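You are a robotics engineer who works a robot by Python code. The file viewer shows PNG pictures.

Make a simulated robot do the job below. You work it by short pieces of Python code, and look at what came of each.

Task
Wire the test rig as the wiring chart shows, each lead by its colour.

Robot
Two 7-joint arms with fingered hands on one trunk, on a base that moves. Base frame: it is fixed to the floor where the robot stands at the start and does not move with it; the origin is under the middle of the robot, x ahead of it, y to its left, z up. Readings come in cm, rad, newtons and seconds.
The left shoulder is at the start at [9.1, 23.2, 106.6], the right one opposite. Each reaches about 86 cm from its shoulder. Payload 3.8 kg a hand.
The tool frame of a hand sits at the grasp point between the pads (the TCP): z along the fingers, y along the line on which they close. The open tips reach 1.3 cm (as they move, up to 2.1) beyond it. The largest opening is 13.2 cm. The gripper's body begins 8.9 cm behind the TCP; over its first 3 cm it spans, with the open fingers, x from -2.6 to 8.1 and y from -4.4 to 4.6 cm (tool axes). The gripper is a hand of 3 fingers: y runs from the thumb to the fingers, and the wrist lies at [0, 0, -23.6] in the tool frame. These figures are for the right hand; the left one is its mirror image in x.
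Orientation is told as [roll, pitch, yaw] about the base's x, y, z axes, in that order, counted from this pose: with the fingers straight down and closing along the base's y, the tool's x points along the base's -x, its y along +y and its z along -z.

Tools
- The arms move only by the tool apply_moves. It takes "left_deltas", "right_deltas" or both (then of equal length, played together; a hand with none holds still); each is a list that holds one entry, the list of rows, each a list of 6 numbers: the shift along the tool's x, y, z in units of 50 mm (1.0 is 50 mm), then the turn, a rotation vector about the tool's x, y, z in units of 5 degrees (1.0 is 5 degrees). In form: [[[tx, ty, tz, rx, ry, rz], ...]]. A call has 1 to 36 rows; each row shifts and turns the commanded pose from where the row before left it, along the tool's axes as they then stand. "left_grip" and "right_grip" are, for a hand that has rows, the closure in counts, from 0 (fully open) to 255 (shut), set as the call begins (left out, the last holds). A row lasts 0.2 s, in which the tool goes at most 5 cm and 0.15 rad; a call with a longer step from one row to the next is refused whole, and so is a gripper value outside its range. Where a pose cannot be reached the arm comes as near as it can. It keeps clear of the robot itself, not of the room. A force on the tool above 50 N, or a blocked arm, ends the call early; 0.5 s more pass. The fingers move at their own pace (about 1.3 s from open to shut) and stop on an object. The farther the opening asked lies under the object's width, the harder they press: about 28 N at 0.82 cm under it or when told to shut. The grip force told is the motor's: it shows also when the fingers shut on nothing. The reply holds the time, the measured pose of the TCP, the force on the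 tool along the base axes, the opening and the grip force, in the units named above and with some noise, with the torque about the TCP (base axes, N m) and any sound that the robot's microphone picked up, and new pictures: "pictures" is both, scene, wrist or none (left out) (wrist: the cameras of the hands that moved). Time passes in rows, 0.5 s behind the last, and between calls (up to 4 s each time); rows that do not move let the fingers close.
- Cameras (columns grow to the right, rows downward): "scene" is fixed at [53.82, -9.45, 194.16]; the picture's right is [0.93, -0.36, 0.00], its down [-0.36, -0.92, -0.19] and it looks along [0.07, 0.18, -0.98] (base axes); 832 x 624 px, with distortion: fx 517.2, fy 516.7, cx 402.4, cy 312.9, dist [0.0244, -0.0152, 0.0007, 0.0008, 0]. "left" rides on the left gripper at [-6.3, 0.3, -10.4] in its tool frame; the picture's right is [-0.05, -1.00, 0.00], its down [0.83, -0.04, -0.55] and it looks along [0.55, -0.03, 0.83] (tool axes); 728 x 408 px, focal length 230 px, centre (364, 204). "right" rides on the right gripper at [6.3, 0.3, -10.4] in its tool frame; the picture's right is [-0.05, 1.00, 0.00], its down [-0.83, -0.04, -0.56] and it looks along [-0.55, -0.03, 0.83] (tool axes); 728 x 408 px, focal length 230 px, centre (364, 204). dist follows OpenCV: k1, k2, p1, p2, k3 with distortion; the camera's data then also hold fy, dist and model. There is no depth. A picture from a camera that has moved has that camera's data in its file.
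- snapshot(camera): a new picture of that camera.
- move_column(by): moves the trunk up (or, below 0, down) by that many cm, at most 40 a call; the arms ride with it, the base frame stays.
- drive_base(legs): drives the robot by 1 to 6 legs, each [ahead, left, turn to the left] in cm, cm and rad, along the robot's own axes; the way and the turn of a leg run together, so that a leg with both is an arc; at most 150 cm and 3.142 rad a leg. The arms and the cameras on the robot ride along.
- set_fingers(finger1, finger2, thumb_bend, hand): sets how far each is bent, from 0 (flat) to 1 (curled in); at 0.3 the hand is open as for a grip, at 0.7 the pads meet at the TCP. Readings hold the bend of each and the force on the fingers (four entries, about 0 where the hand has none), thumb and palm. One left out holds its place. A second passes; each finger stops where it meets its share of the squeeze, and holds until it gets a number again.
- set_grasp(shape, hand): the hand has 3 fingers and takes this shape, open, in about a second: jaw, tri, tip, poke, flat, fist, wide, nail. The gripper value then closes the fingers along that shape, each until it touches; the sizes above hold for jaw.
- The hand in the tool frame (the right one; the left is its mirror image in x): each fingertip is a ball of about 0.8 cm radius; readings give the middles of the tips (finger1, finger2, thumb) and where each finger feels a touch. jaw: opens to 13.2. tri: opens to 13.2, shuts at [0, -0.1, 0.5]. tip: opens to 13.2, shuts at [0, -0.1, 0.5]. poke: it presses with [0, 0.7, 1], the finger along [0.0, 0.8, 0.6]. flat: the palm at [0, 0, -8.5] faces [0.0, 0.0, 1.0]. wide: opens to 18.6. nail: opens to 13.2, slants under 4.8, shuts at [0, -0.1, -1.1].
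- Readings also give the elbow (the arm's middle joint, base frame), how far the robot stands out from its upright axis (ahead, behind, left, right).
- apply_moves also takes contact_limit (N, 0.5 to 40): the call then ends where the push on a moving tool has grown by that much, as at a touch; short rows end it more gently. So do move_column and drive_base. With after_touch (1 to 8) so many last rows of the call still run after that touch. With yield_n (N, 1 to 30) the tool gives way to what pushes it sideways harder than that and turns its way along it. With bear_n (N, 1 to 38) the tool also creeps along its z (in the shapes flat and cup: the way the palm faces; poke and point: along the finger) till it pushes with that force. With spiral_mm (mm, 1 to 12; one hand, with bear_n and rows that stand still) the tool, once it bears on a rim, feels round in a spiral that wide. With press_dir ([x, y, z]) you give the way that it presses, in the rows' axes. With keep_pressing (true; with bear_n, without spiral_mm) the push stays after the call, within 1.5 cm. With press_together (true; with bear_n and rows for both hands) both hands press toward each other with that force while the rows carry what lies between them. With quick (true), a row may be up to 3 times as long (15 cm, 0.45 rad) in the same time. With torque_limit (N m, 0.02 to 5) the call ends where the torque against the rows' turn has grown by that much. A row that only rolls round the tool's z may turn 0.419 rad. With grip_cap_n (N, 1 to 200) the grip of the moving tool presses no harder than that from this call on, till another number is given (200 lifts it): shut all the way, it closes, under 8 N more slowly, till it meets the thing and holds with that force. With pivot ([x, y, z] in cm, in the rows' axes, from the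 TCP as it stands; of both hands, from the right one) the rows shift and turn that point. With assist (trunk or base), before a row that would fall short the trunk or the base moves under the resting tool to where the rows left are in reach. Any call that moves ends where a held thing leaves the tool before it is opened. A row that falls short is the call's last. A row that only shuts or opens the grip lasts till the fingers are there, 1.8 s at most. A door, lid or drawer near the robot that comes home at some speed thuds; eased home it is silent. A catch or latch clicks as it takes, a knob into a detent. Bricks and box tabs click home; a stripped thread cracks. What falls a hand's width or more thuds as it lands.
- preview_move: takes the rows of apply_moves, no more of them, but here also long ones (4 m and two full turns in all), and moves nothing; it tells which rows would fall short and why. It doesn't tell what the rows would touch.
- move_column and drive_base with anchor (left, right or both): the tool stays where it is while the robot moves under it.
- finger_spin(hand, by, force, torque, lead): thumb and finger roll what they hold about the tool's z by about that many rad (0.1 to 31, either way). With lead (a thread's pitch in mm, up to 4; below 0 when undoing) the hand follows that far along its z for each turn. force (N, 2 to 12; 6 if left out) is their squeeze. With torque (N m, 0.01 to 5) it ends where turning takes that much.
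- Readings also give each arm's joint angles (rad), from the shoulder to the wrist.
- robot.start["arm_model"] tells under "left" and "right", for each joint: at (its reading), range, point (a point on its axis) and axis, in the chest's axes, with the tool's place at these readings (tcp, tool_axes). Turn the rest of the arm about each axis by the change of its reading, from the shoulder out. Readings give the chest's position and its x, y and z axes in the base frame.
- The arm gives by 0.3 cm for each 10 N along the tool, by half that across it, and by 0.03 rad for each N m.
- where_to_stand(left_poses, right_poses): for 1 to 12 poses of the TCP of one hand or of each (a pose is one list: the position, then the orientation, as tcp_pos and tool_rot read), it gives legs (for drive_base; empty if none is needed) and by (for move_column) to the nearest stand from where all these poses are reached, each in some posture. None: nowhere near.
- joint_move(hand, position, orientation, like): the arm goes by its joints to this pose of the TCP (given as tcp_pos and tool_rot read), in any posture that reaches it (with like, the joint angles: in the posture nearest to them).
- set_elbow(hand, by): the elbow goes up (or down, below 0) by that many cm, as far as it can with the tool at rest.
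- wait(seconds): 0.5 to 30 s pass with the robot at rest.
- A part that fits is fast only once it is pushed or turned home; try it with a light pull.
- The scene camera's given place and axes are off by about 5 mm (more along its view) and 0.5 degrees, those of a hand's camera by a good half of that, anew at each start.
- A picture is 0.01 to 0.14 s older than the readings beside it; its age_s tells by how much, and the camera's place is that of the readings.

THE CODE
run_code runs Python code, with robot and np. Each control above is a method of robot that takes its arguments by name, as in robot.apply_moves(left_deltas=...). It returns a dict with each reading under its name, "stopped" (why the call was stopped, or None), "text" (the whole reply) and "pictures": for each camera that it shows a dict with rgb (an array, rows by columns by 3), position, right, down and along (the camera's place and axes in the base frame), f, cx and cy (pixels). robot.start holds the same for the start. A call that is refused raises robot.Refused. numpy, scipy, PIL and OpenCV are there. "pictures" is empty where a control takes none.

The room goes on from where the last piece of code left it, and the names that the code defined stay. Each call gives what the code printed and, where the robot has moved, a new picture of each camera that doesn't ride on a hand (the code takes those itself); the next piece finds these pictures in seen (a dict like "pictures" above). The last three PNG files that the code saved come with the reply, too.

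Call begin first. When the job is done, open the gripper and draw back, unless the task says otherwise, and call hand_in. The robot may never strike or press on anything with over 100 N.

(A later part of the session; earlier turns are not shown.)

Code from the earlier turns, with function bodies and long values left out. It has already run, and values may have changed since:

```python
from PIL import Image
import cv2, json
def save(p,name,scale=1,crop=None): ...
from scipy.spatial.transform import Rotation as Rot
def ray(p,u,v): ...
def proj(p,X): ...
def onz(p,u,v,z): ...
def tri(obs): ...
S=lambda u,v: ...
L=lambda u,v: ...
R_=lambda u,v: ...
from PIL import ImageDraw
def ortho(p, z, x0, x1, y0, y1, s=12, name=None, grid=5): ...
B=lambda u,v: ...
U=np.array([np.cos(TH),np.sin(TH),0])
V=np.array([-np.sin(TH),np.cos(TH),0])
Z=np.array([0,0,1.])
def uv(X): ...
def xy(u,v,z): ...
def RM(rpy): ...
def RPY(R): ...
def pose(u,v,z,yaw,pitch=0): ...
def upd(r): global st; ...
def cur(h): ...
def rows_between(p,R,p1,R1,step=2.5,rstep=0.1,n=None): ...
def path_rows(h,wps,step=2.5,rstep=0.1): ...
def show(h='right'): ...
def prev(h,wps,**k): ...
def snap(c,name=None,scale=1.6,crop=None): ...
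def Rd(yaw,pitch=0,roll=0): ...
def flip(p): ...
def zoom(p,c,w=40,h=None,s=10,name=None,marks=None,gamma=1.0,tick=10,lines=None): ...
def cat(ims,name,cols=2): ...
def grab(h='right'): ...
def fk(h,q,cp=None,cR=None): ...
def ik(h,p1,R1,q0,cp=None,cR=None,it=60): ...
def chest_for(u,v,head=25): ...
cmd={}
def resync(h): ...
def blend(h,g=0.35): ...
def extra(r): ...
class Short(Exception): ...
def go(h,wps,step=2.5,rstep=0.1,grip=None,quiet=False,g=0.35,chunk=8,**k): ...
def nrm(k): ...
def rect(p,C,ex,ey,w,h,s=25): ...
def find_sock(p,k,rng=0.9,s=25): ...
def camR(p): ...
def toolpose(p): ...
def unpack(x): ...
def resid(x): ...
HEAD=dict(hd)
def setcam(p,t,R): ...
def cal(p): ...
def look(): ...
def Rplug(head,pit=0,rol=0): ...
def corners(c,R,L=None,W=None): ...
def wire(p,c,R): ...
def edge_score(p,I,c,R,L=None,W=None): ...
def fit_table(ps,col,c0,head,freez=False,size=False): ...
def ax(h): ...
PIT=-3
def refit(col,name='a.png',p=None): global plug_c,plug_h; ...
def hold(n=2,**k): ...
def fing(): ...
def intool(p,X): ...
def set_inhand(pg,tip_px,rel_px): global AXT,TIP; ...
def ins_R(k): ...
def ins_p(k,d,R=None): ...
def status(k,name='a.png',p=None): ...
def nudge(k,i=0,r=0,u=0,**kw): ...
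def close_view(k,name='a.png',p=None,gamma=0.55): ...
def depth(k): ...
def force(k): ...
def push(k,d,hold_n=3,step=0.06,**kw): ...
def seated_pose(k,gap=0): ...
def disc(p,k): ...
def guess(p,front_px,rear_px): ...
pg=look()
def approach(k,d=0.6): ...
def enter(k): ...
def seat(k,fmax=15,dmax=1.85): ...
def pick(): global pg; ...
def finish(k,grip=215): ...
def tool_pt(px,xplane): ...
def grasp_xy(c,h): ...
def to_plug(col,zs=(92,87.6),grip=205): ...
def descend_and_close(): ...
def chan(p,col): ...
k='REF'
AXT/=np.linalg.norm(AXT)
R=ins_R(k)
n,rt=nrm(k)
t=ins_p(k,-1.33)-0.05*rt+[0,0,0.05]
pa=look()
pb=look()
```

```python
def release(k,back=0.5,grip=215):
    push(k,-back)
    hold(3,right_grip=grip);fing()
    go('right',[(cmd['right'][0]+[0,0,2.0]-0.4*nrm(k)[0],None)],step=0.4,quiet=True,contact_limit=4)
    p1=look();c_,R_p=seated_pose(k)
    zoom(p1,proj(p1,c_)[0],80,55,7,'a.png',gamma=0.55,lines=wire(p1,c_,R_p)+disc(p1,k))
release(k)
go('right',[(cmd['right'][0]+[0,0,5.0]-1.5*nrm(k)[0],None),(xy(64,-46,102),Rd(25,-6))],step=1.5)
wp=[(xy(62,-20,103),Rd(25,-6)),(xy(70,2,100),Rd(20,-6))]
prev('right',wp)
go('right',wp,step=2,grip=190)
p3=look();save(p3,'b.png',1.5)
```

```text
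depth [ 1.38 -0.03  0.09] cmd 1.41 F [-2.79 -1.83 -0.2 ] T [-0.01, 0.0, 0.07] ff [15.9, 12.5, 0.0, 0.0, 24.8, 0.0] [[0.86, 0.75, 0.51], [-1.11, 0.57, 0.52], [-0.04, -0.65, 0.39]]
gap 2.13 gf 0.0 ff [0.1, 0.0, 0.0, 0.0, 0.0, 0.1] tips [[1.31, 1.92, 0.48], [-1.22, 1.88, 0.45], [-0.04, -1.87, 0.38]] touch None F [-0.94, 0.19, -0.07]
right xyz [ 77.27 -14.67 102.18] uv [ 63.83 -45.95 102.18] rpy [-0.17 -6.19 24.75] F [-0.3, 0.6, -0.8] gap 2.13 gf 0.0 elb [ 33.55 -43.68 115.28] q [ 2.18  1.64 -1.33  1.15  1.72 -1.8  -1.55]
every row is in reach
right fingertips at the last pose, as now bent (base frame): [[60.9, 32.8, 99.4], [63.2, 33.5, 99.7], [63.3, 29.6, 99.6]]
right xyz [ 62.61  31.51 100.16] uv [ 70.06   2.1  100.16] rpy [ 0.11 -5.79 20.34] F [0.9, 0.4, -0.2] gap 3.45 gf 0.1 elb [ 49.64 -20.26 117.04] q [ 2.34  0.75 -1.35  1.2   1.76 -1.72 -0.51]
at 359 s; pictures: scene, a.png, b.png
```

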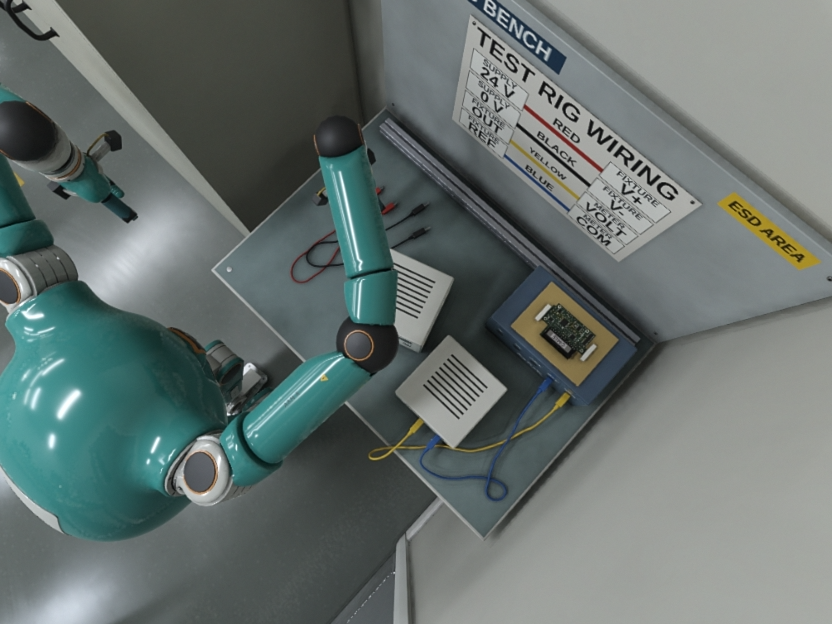

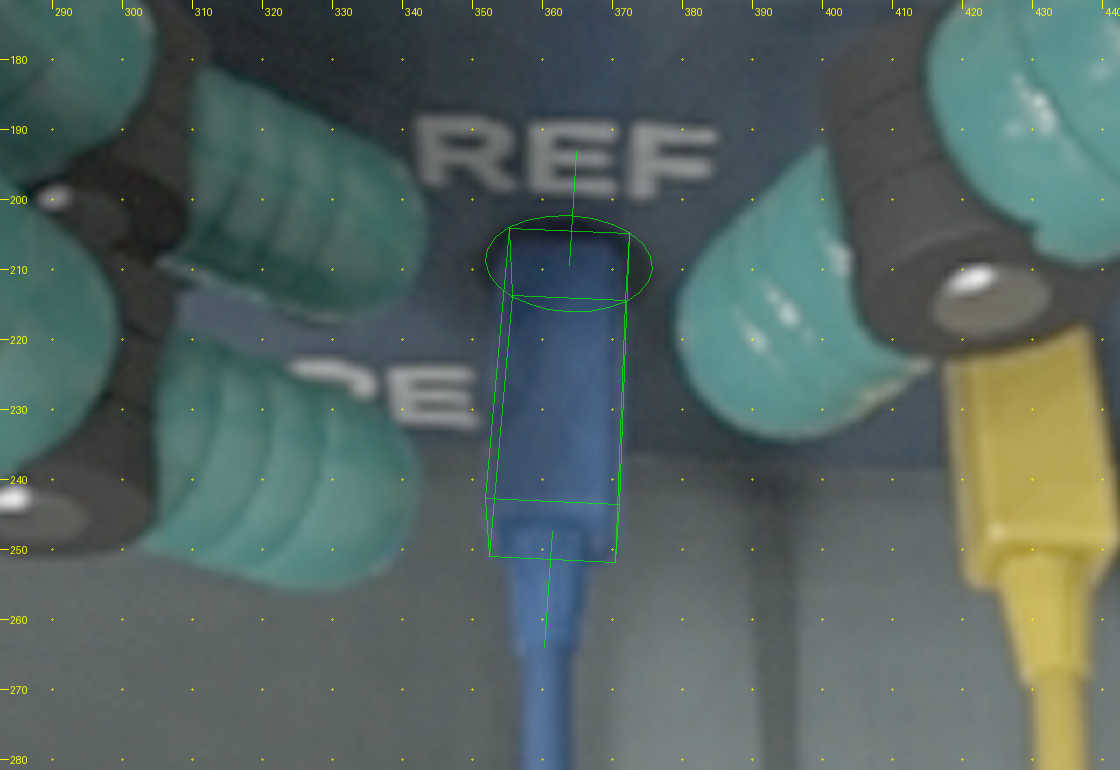

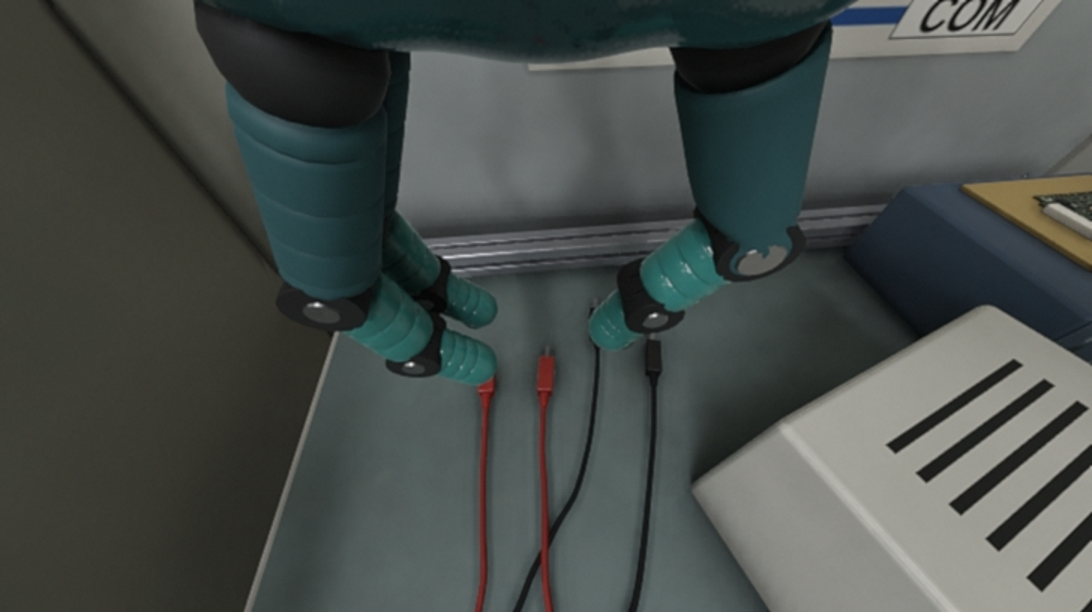

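```python
c0,h0=guess(p3,(546/1.5,360/1.5),(545/1.5,390/1.5));plug_c,plug_h,_,_=fit_table([p3],'red',c0,h0);print(uv(plug_c),plug_h)
go('right',[(xy(60,1,96),Rd(20,-3))],step=2)
p4=look();zoom(p4,(360,270),160,130,3.5,'a.png',tick=50,gamma=0.7)
SH=0.47;ROLL=0;LAT=0
go('right',[(np.r_[grasp_xy(plug_c,plug_h),95],Rd(plug_h,PIT))],step=2)
print(to_plug('red'));show()
```

```text
[75.61  1.15 85.66] 13.868621529913502
right xyz [53.94 26.28 95.88] uv [59.99  1.02 95.88] rpy [ 0.17 -3.27 19.94] F [-1.3, 0.3, 0.9] gap 3.45 gf 0.0 elb [ 48.42 -26.69 115.68] q [ 2.27  0.94 -1.31  1.72  1.83 -1.65 -0.18]
right xyz [67.6  32.93 94.92] uv [75.18  1.28 94.92] rpy [ 0.06 -2.98 13.69] F [-0.2, -0.3, -0.5] gap 3.45 gf 0.1 elb [ 50.53 -16.82 114.13] q [ 2.27  0.61 -1.39  0.87  1.72 -1.68 -0.62]
refit [75.58  1.26 85.66] 12.6 d [-0.07  0.09  0.  ]
refit [75.64  1.19 85.66] 13.2 d [ 0.08 -0.04  0.  ]
True
right xyz [67.66 32.85 87.48] uv [75.2   1.18 87.48] rpy [ 0.   -2.98 12.66] F [-0.6, 1.1, -0.2] gap 2.6 gf 0.0 elb [ 51.31 -17.76 110.32] q [ 2.17  0.63 -1.44  0.97  1.7  -1.55 -0.54]
at 367 s; pictures: scene, a.png, b.png
```

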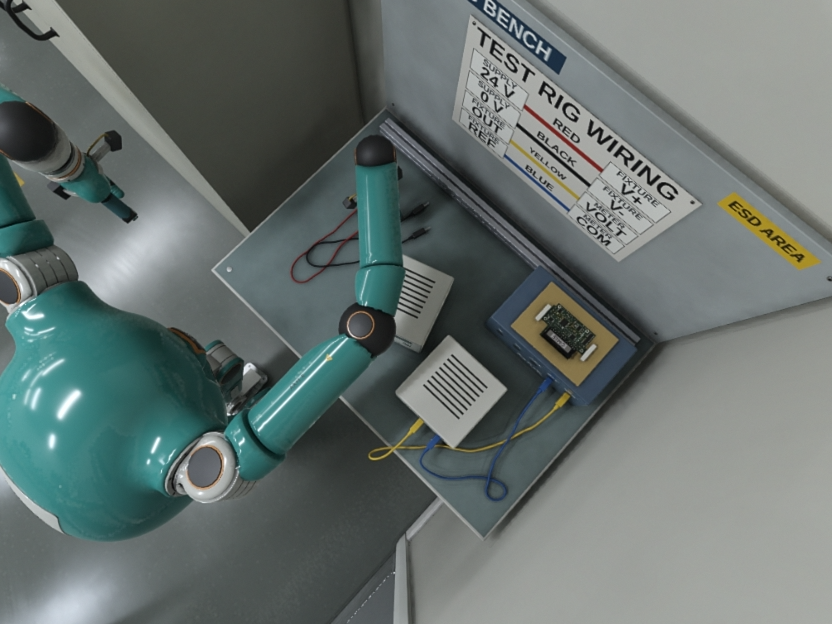

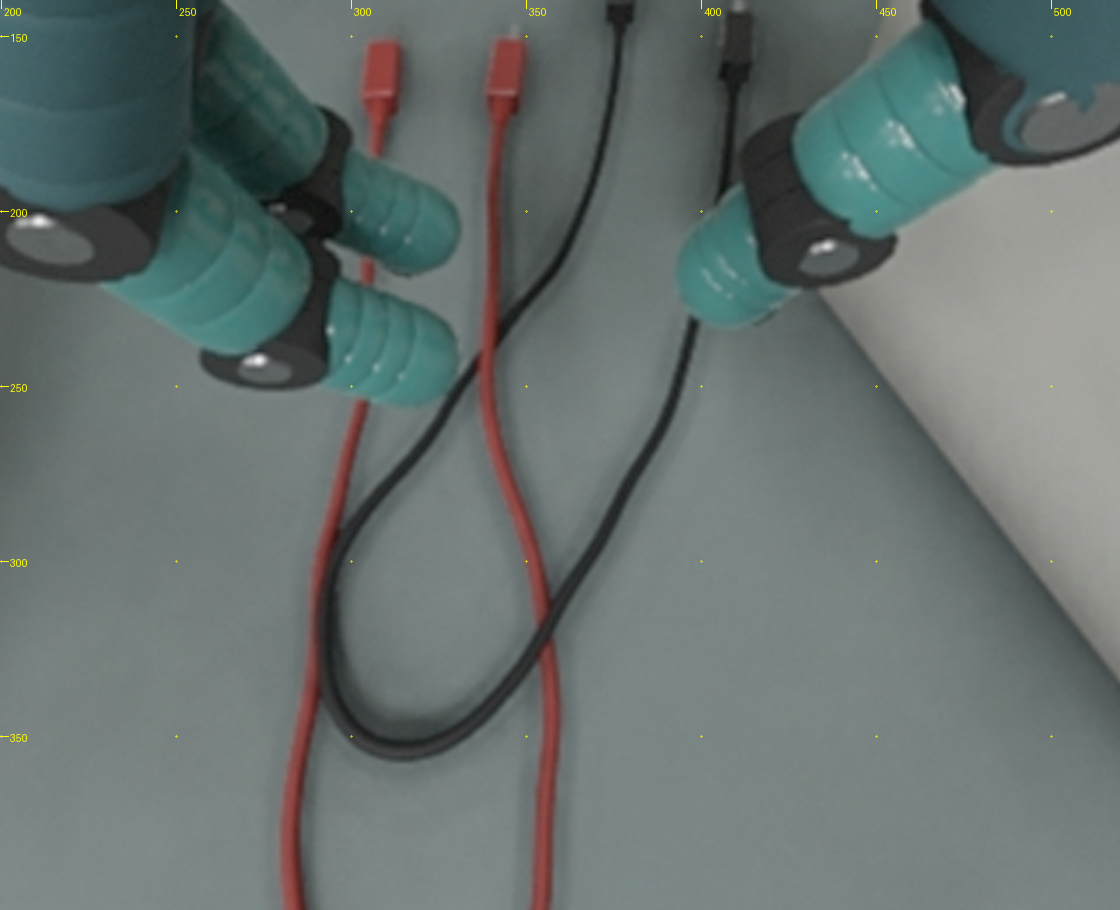

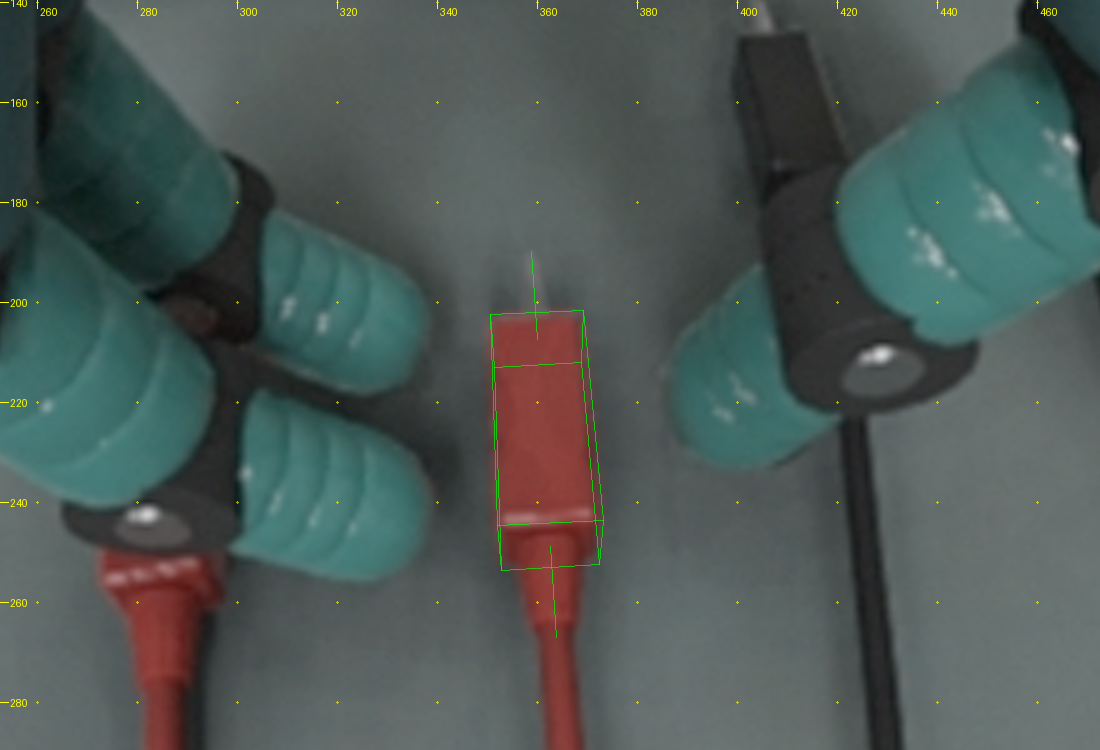

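```python
def ortho_uv(p,z,u0,u1,v0,v1,s=20,name=None,grid=5,gamma=0.8):
    H=int((u1-u0)*s);W=int((v1-v0)*s)
    us=u1-(np.arange(H)+.5)/s; vs=v1-(np.arange(W)+.5)/s
    A,B_=np.meshgrid(us,vs,indexing='ij');Pts=A.reshape(-1,1)*U+B_.reshape(-1,1)*V+z*Z
    m=proj(p,Pts).reshape(H,W,2).astype(np.float32)
    a=cv2.remap(p['rgb'],m[...,0],m[...,1],cv2.INTER_CUBIC);a=(255*(a/255.)**gamma).astype(np.uint8)
    im=Image.fromarray(a);d=ImageDraw.Draw(im,'RGBA')
    for x_ in np.arange(np.ceil(u0/grid)*grid,u1,grid):
        d.line([(0,(u1-x_)*s),(W,(u1-x_)*s)],fill=(255,255,0,60)); d.text((2,(u1-x_)*s),'%g'%x_,fill=(255,255,0,255))
    for y_ in np.arange(np.ceil(v0/grid)*grid,v1,grid):
        d.line([((v1-y_)*s,0),((v1-y_)*s,H)],fill=(255,255,0,60)); d.text(((v1-y_)*s+2,2),'%g'%y_,fill=(255,255,0,255))
    if name: im.save(name)
    return im
cat([ortho_uv(q,85.3,42,88,-16,14,22) for q in (p4,p3)],'a.png')
```

```text
at 367 s; pictures: a.png
```

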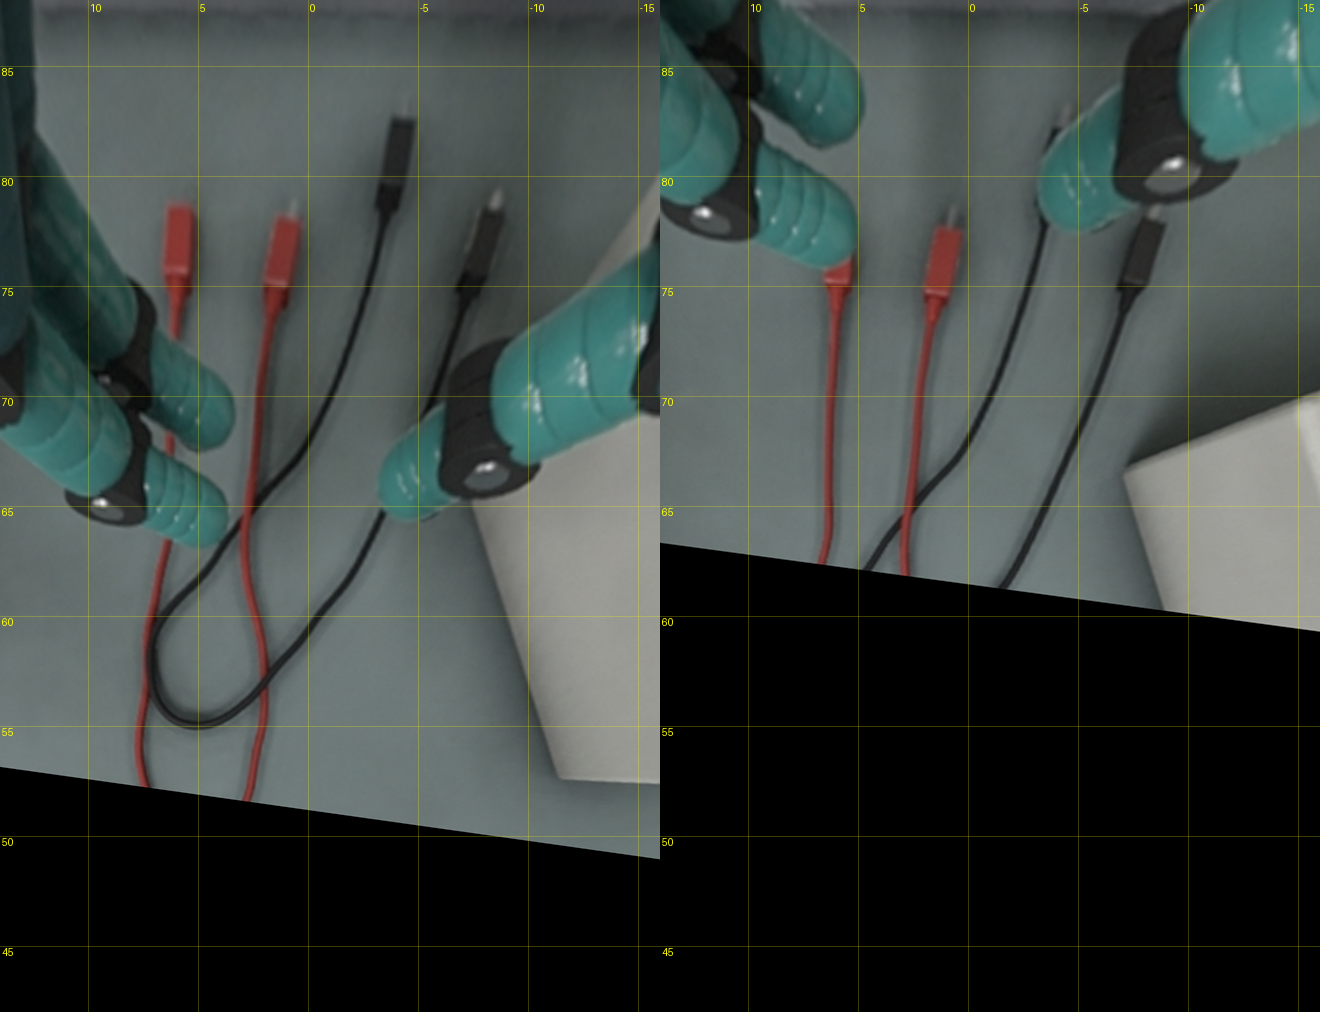

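```python
descend_and_close();pg=look()
p0,R0_=cmd['right'];zg=p0[2]
go('right',[(p0+[0,0,1.2],None)],step=0.4)
go('right',[(xy(69,0.8,zg+1.2),Rd(8,PIT)),(xy(62.3,1.2,zg+1.2),Rd(2,PIT))],step=0.6)
p=look();save(p,'a.png',1.6)
```

```text
STOPPED: stopped in row 13 (right hand): the force on the tool changed by as much as was asked; the commanded pose now lies on the row's line, as far along as the tool got
["stopped in row 13 (right hand): the force on the tool changed by as much as was asked; the commanded pose now lies on the row's line, as far along as the tool got"]
right xyz [67.44 32.91 86.44] uv [75.03  1.33 86.44] rpy [ 0.17 -3.04 13.24] F [0.9, 0.5, 1.3] gap 2.6 gf 0.0 elb [ 51.38 -18.1  109.67] q [ 2.15  0.63 -1.44  0.98  1.69 -1.54 -0.55]
gap 2.6 gf 0.0 ff [1.6, 0.0, 0.0, 0.1, 0.1, 0.0] tips [[1.25, 2.01, 0.46], [-1.18, 2.12, 0.49], [0.0, -2.2, 0.41]] touch [[1.55, 1.88, 1.46], None, None] F [0.9, 0.5, 1.3]
gap 0.81 gf 5.3 ff [3.8, 2.9, 0.1, 0.0, 4.7, 0.0] tips [[1.18, 1.25, 0.53], [-1.21, 1.11, 0.43], [0.0, -1.39, 0.39]] touch [[1.28, 0.8, 1.04], [-1.07, 0.49, 0.47], [-0.05, -0.73, 0.38]] F [-0.48, 1.07, 2.2]
gap 0.72 gf 19.1 ff [12.2, 11.0, 0.1, 0.0, 21.4, 0.0] tips [[1.18, 1.25, 0.53], [-1.21, 1.11, 0.43], [0.01, -1.16, 0.28]] touch [[1.08, 0.81, 0.68], [-1.08, 0.53, 0.48], [0.02, -0.56, 0.39]] F [-0.48, 0.62, 1.82]
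right xyz [67.54 33.11 87.67] uv [75.2   1.46 87.67] rpy [ 0.   -2.98 13.29] F [0.3, -1.0, 0.0] gap 0.7 gf 19.4 elb [ 51.26 -18.   110.54] q [ 2.17  0.63 -1.43  0.97  1.7  -1.56 -0.56]
right xyz [56.08 27.32 87.61] uv [62.37  1.06 87.61] rpy [-0.46 -3.15  2.35] F [0.2, 0.7, 0.8] gap 0.7 gf 19.9 elb [ 49.38 -25.47 112.25] q [ 2.15  0.88 -1.41  1.68  1.7  -1.53  0.09]
at 379 s; pictures: scene, a.png
```

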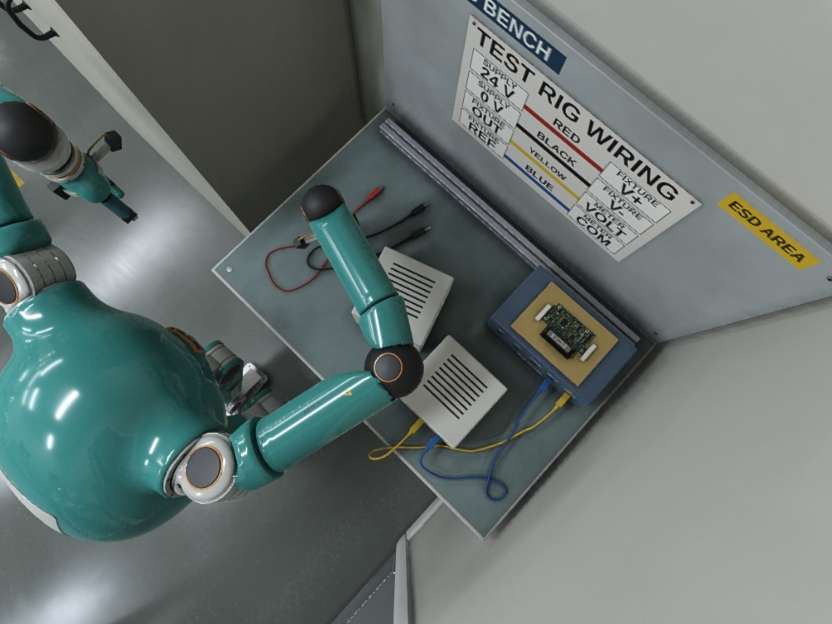

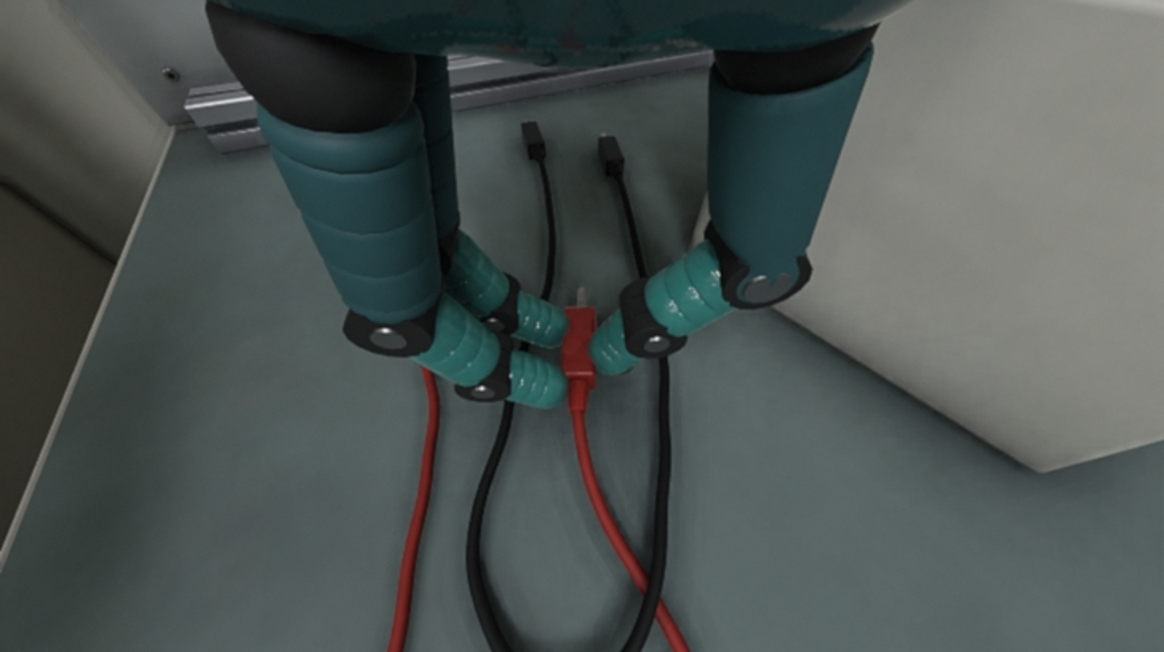

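```python
p0,R0_=cmd['right']
go('right',[(np.r_[(p0-0.3*ax(92))[:2],zg+0.08],None)],step=0.15,contact_limit=2.5);fing()
hold(3,right_grip=220);fing()
go('right',[(cmd['right'][0]+[0,0,4],None),(xy(66,0,96),None),(xy(74,-5,96),Rd(4,PIT))],step=1.0)
hold(2,right_grip=205)
p3=look();save(p3,'a.png',1.6)
```

```text
right xyz [56.15 27.17 86.39] uv [62.37  0.89 86.39] rpy [-0.46 -3.04  2.35] F [-0.1, 1.0, 0.2] gap 0.7 gf 19.3 elb [ 49.78 -26.14 111.81] q [ 2.13  0.88 -1.42  1.69  1.69 -1.52  0.1 ]
gap 0.7 gf 19.3 ff [9.5, 9.4, 0.0, 0.1, 18.7, 0.0] tips [[1.18, 1.25, 0.53], [-1.11, 0.98, 0.57], [0.02, -1.27, 0.4]] touch [[0.96, 0.71, 0.49], [-1.17, 0.56, 0.5], [-0.07, -0.6, 0.37]] F [-0.1, 1.0, 0.2]
gap 1.78 gf 0.0 ff [0.1, 0.0, 0.1, 0.0, 0.0, 0.0] tips [[1.08, 1.72, 0.47], [-1.2, 1.67, 0.62], [-0.01, -1.81, 0.42]] touch None F [0.15, -0.16, 0.26]
right xyz [69.16 26.73 96.05] uv [73.98 -5.   96.05] rpy [ 0.29 -2.86  3.5 ] F [-0.4, -0.5, 0.2] gap 1.79 gf 0.0 elb [ 49.74 -22.59 114.41] q [ 2.26  0.81 -1.4   1.07  1.75 -1.69 -0.44]
at 388 s; pictures: scene, a.png
```

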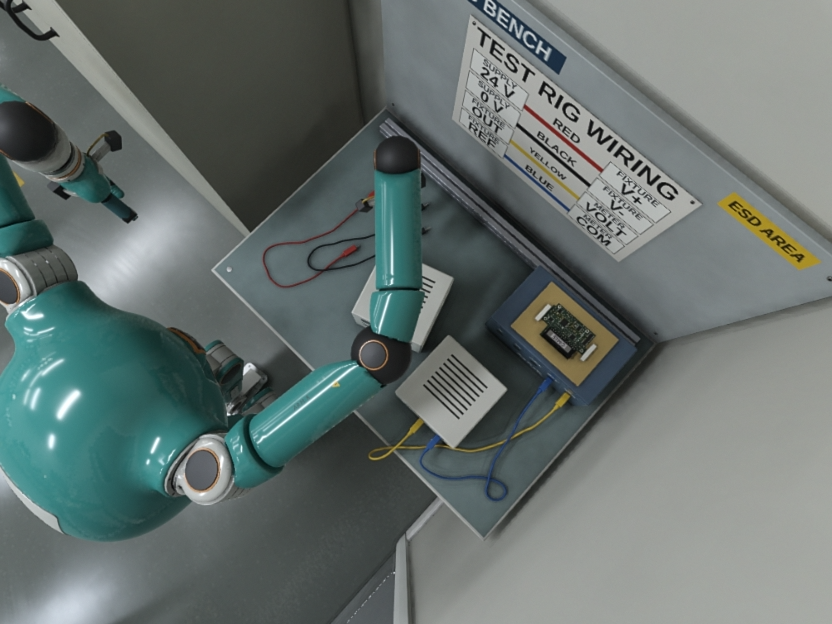

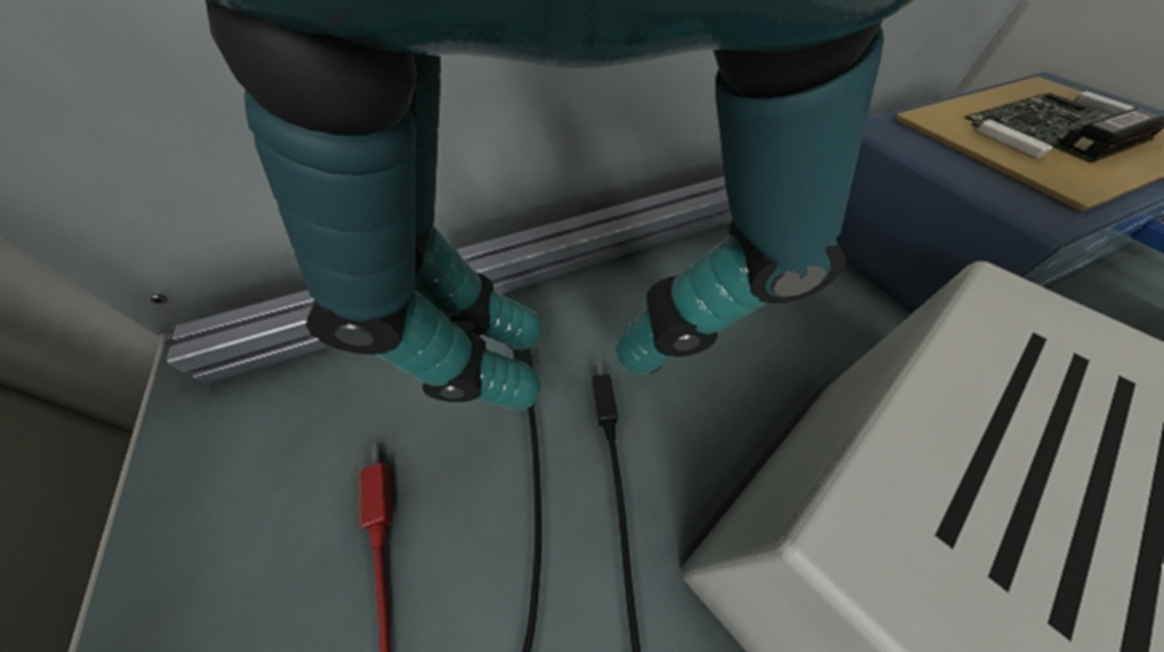

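```python
c0,h0=guess(p3,(602/1.6,381/1.6),(607/1.6,417/1.6));plug_c,plug_h,_,_=fit_table([p3],'black',c0,h0);print(uv(c0),h0,uv(plug_c),plug_h)
print('supply corner',uv(onz(p3,787/1.6,547/1.6,97)),uv(onz(p3,684/1.6,573/1.6,85.1)))
print('thumb knuckle',[ (lambda o,d:o+d*(1.0-o[0])/d[0])(intool(pg,ray(pg,*px)[0]),pg['Rt'].T@ray(pg,*px)[1]) for px in [(481,180),(411,214)]])
G=0.5
print(to_plug('black',zs=(91,87.6),grip=210));show()
```

```text
[76.1  -7.62 85.66] 5.969953002019039 [76.   -7.56 85.66] 6.28632072196977
supply corner [66.66 -6.83 97.  ] [66.56 -7.21 85.1 ]
thumb knuckle [array([ 1.  , -4.48, -4.06]), array([ 1.  , -2.25, -1.76])]
refit [76.02 -7.57 85.66] 7.5 d [ 0.02 -0.    0.  ]
refit [75.99 -7.58 85.66] 7.8 d [-0.03 -0.02  0.  ]
True
right xyz [71.57 25.18 87.54] uv [75.51 -7.43 87.54] rpy [ 0.   -3.21  7.56] F [0.5, -0.7, -0.3] gap 2.29 gf 0.0 elb [ 50.51 -24.87 110.35] q [ 2.11  0.83 -1.4   1.1   1.67 -1.56 -0.53]
at 393 s; pictures: scene, b.png
```

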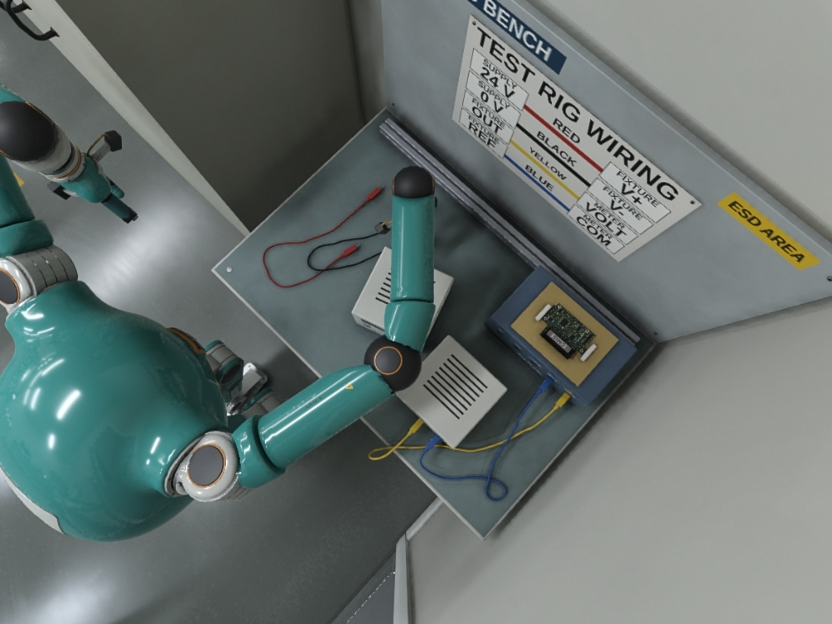

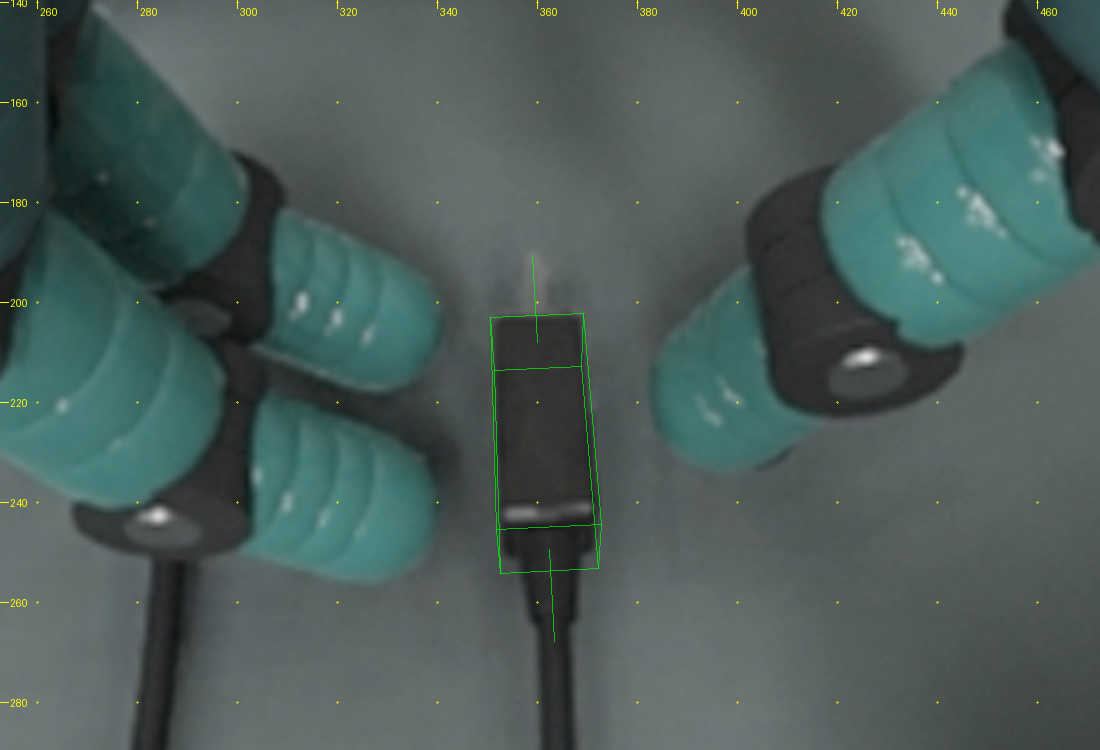

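```python
SH=0.43
pick()
```

```text
STOPPED: stopped in row 13 (right hand): the force on the tool changed by as much as was asked; the commanded pose now lies on the row's line, as far along as the tool got
["stopped in row 13 (right hand): the force on the tool changed by as much as was asked; the commanded pose now lies on the row's line, as far along as the tool got"]
right xyz [71.65 25.16 86.64] uv [75.57 -7.48 86.64] rpy [-0.06 -2.75  7.91] F [1.6, -1.2, 0.9] gap 2.34 gf 0.1 elb [ 50.42 -24.23 109.95] q [ 2.06  0.82 -1.4   1.09  1.66 -1.54 -0.55]
gap 2.34 gf 0.1 ff [0.4, 0.0, 0.0, 0.1, 0.0, 0.0] tips [[1.21, 1.96, 0.45], [-1.2, 1.93, 0.55], [0.05, -2.11, 0.37]] touch [[1.62, 1.88, 1.4], None, None] F [1.6, -1.2, 0.9]
gap 1.01 gf 5.2 ff [2.9, 1.7, 0.0, 0.0, 3.9, 0.0] tips [[1.13, 1.35, 0.58], [-1.2, 1.31, 0.56], [0.03, -1.32, 0.4]] touch [[1.12, 0.8, 0.68], [-1.12, 0.62, 0.36], [-0.06, -0.54, 0.36]] F [-0.13, 0.2, 0.32]
gap 0.89 gf 19.2 ff [10.6, 10.1, 0.1, 0.1, 20.9, 0.0] tips [[1.14, 1.19, 0.48], [-1.22, 1.16, 0.48], [0.05, -1.11, 0.35]] touch [[0.93, 0.76, 0.51], [-1.03, 0.71, 0.4], [0.04, -0.46, 0.42]] F [0.31, 0.15, 0.16]
right xyz [71.58 25.08 89.38] uv [75.47 -7.52 89.38] rpy [ 0.   -2.92  7.91] F [0.3, 0.3, -0.3] gap 0.88 gf 19.5 elb [ 50.37 -24.55 111.02] q [ 2.12  0.83 -1.37  1.07  1.67 -1.61 -0.56]
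gap 0.88 gf 19.5 ff [9.2, 9.1, 0.0, 0.0, 18.6, 0.1] tips [[1.14, 1.19, 0.48], [-1.22, 1.16, 0.48], [0.05, -1.11, 0.35]] touch [[0.93, 0.81, 0.47], [-1.04, 0.6, 0.42], [-0.04, -0.53, 0.42]] F [0.3, 0.3, -0.3]
at 400 s; pictures: scene, a.png
```

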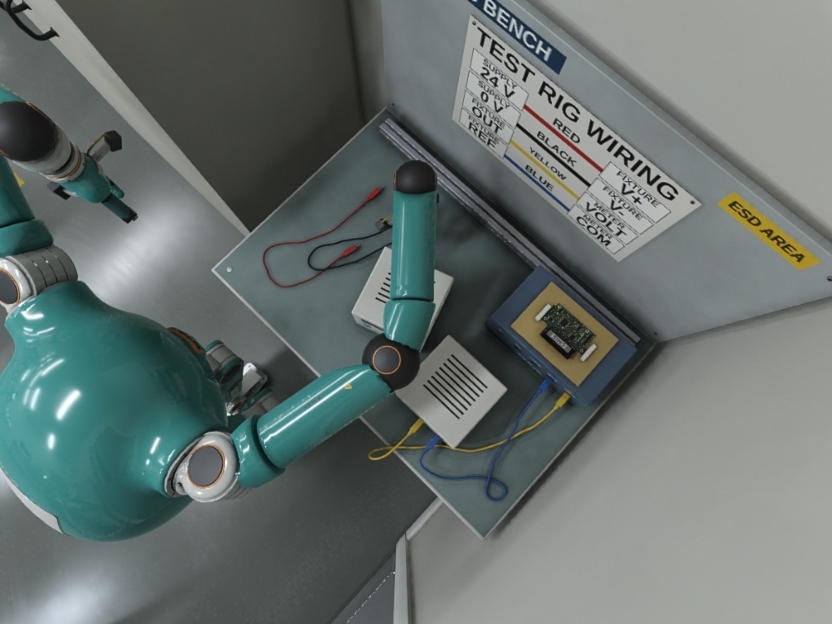

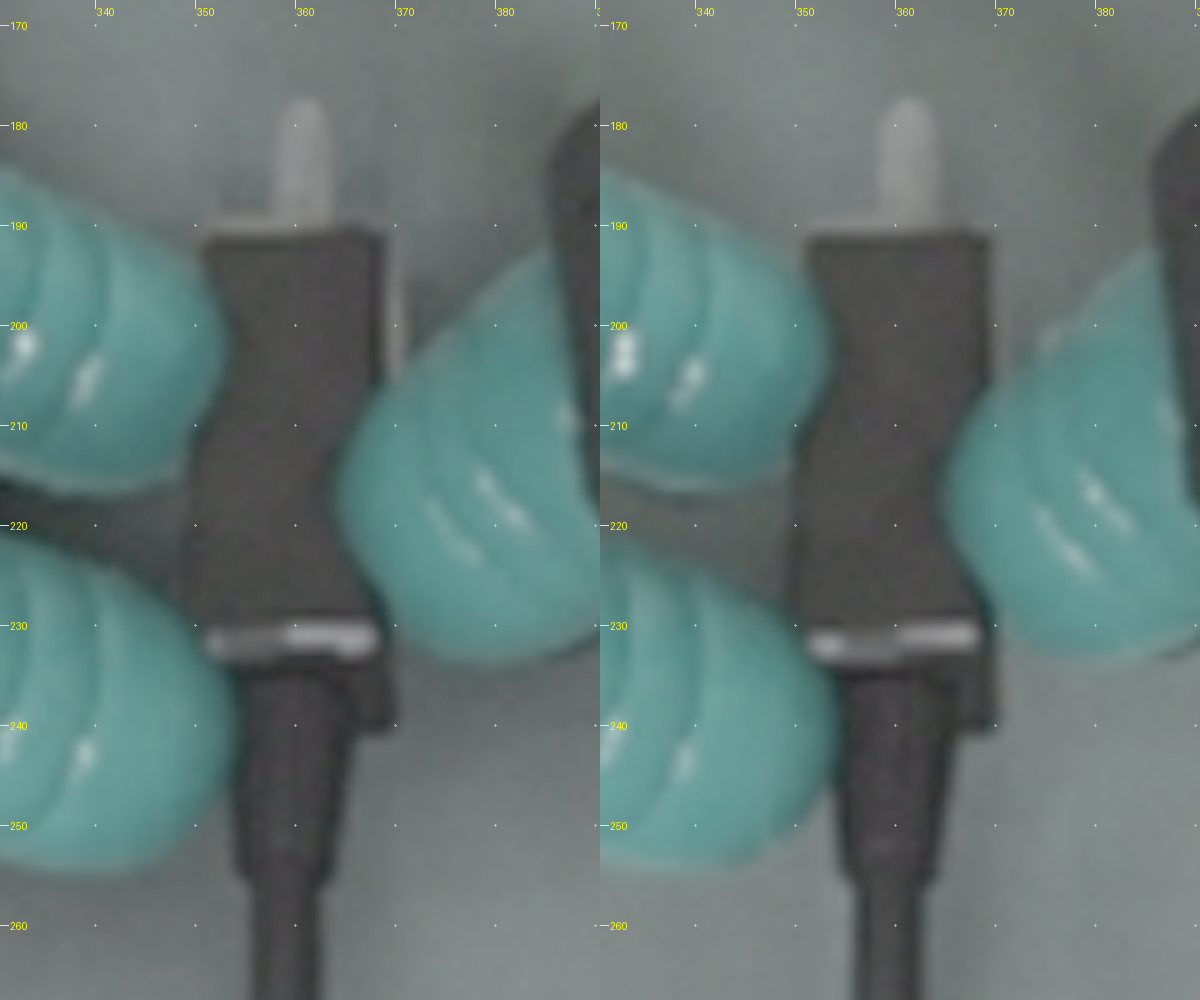

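```python
go('right',[(cmd['right'][0]-[0,0,3.1],None)],step=0.2,contact_limit=2.5)
hold(3,right_grip=215);fing()
p0,R0_=cmd['right']
go('right',[(p0+0.14*ax(plug_h)+[0,0,0.25],None)],quiet=True,g=0)
go('right',[(cmd['right'][0]-[0,0,0.7],None)],step=0.06,contact_limit=2.5)
hold(1,right_grip=255,grip_cap_n=5);hold(3,right_grip=255,grip_cap_n=200);fing()
pg=look()
go('right',[(cmd['right'][0]+[0,0,3],None)],step=0.6);fing()
p=look();cat([zoom(pg,(361,218),30,50,10,gamma=G),zoom(p,(361,218),30,50,10,gamma=G)],'a.png')
```

```text
right xyz [71.62 25.28 86.44] uv [75.59 -7.36 86.44] rpy [ 0.   -2.92  7.91] F [0.0, 0.3, 1.3] gap 0.88 gf 19.7 elb [ 50.31 -24.71 109.09] q [ 2.07  0.82 -1.37  1.09  1.64 -1.56 -0.55]
gap 1.82 gf 0.1 ff [0.2, 0.1, 0.1, 0.0, 0.1, 0.1] tips [[1.19, 1.68, 0.52], [-1.15, 1.71, 0.5], [-0.02, -1.61, 0.42]] touch None F [0.04, -0.04, 0.43]
STOPPED: stopped in row 8 (right hand): the force on the tool changed by as much as was asked; the commanded pose now lies on the row's line, as far along as the tool got
["stopped in row 8 (right hand): the force on the tool changed by as much as was asked; the commanded pose now lies on the row's line, as far along as the tool got"]
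right xyz [71.86 25.3  86.5 ] uv [75.82 -7.44 86.5 ] rpy [ 0.06 -2.81  7.91] F [1.1, 0.5, 1.0] gap 2.18 gf 0.2 elb [ 50.34 -24.7  109.13] q [ 2.07  0.82 -1.36  1.09  1.64 -1.57 -0.55]
gap 0.72 gf 19.2 ff [12.2, 10.9, 0.0, 0.0, 21.3, 0.1] tips [[1.18, 1.16, 0.61], [-1.2, 1.09, 0.48], [-0.03, -1.12, 0.29]] touch [[0.99, 0.78, 0.69], [-1.09, 0.59, 0.44], [-0.13, -0.56, 0.37]] F [-0.53, 0.65, 2.13]
right xyz [71.76 25.18 89.42] uv [75.68 -7.51 89.42] rpy [ 0.   -2.86  7.96] F [-0.1, -1.0, -0.3] gap 0.69 gf 19.6 elb [ 49.98 -24.3  110.7 ] q [ 2.11  0.82 -1.34  1.07  1.65 -1.62 -0.56]
gap 0.69 gf 19.6 ff [9.1, 9.6, 0.0, 0.0, 18.9, 0.0] tips [[1.18, 1.16, 0.61], [-1.2, 1.09, 0.48], [-0.04, -1.14, 0.39]] touch [[0.89, 0.66, 0.48], [-1.13, 0.61, 0.48], [-0.15, -0.48, 0.41]] F [-0.1, -1.0, -0.3]
at 412 s; pictures: scene, a.png
```

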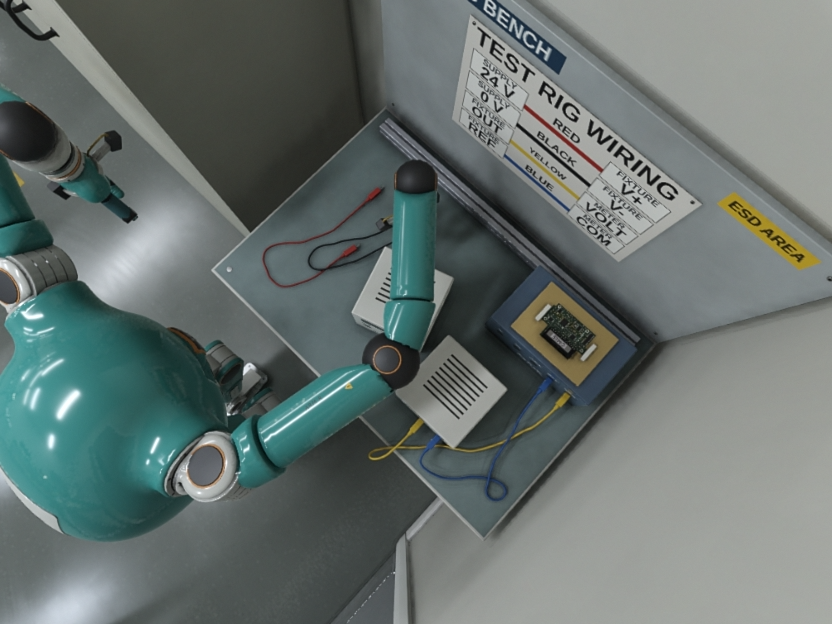

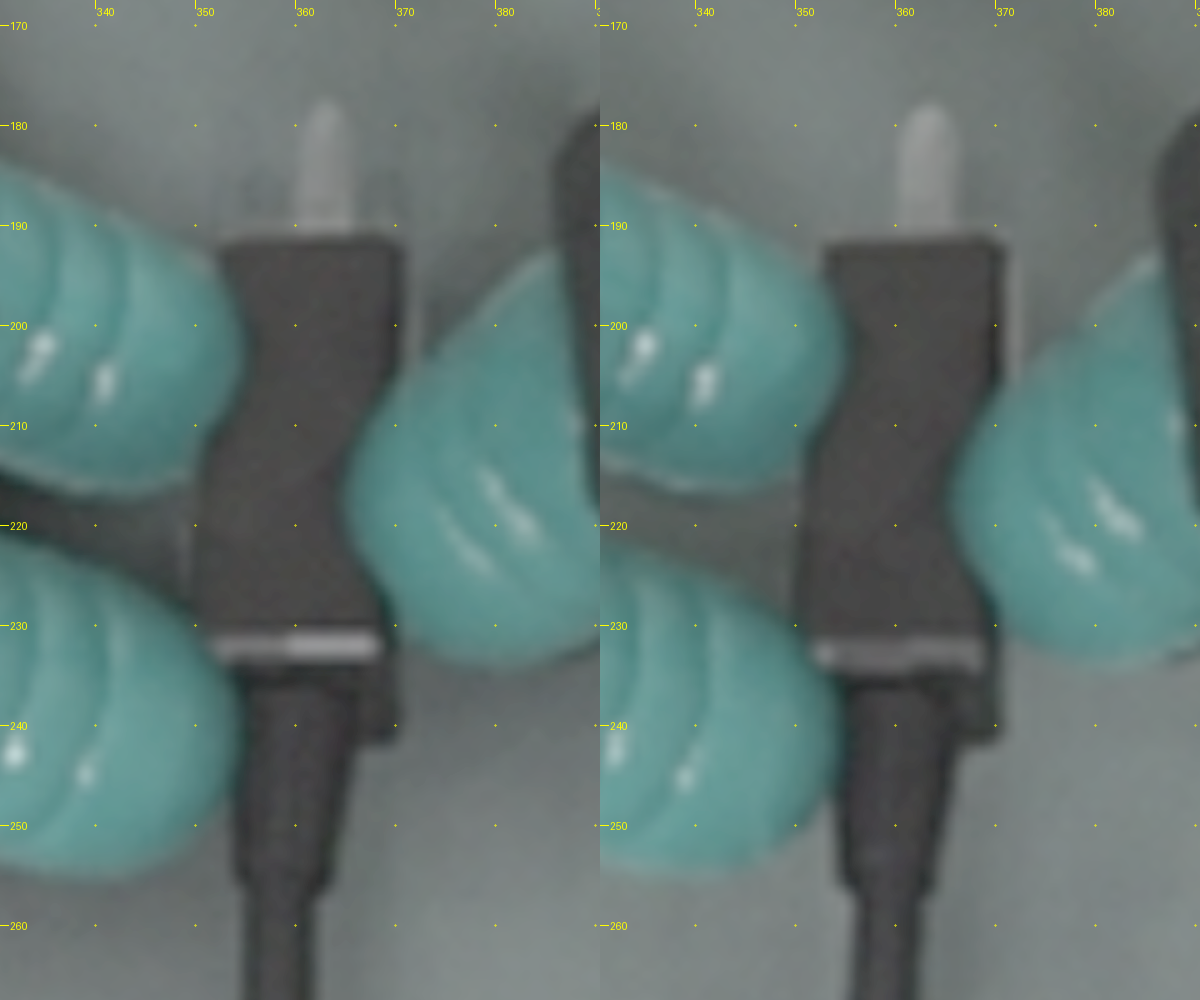

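```python
set_inhand(pg,(363.2,178.2),(359.1,256.2))
IROLL={'0V':-25}
def ins_R(k):
    n,_=nrm(k);R=Rd(HEAD[k],PIT);a=R@AXT;w=np.cross(a,n)
    R=Rot.from_rotvec(w/np.linalg.norm(w)*np.arcsin(np.linalg.norm(w))).as_matrix()@R
    return Rot.from_rotvec(n*np.radians(IROLL.get(k,0))).as_matrix()@R
k='0V';R=ins_R(k);print(np.degrees(RPY(R)),uv(ins_p(k,1.5)),'wrist',uv(ins_p(k,1.5)-23.6*R[:,2]))
for d in [3,1.5,0,-1.5]:
    t=ins_p(k,d);print(d,'thumb knuckle',uv(t+R@[0,-4.48,-4.06]),'mid',uv(t+R@[0,-2.25,-1.76]))
wp=[(xy(73,-5,100),Rd(10,-5)),(xy(62,-4,104),Rd(20,-3)),(xy(48,-7,102),Rd(30,-3))]
prev('right',wp+[(ins_p(k,4)+3*V+[0,0,6],R),(ins_p(k,1.5),R),(ins_p(k,-1.9),R)])
go('right',wp,step=1.2,rstep=0.08);fing()
save(look(),'a.png',1.5)
```

```text
TIP [-3.52 -0.3   1.01] AXT [-99.49  -8.87   4.9 ]
[-24.89  -0.41  48.14] [ 51.1  -24.    89.97] wrist [ 47.06 -14.93 111.38]
3 thumb knuckle [ 50.56 -26.63  95.54] mid [ 50.16 -25.65  92.51]
1.5 thumb knuckle [ 51.99 -26.18  95.54] mid [ 51.59 -25.2   92.51]
0 thumb knuckle [ 53.42 -25.73  95.54] mid [ 53.03 -24.76  92.51]
-1.5 thumb knuckle [ 54.85 -25.29  95.54] mid [ 54.46 -24.31  92.51]
every row is in reach
right fingertips at the last pose, as now bent (base frame): [[57.5, 1.9, 89.1], [59.2, 3.6, 89.1], [59.9, 1.4, 90.1]]
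right xyz [ 46.41  13.9  101.86] uv [ 47.94  -7.02 101.86] rpy [ 0.   -2.92 30.02] F [0.3, -0.1, -0.4] gap 0.69 gf 19.8 elb [ 41.31 -35.61 119.03] q [ 2.35  1.29 -1.16  2.15  2.09 -1.73 -0.19]
gap 0.69 gf 19.8 ff [9.2, 9.3, 0.1, 0.1, 18.3, 0.0] tips [[1.22, 1.21, 0.58], [-1.2, 1.09, 0.48], [-0.04, -1.14, 0.39]] touch [[0.88, 0.76, 0.53], [-1.07, 0.61, 0.48], [-0.07, -0.61, 0.46]] F [0.3, -0.1, -0.4]
at 419 s; pictures: scene, a.png
```

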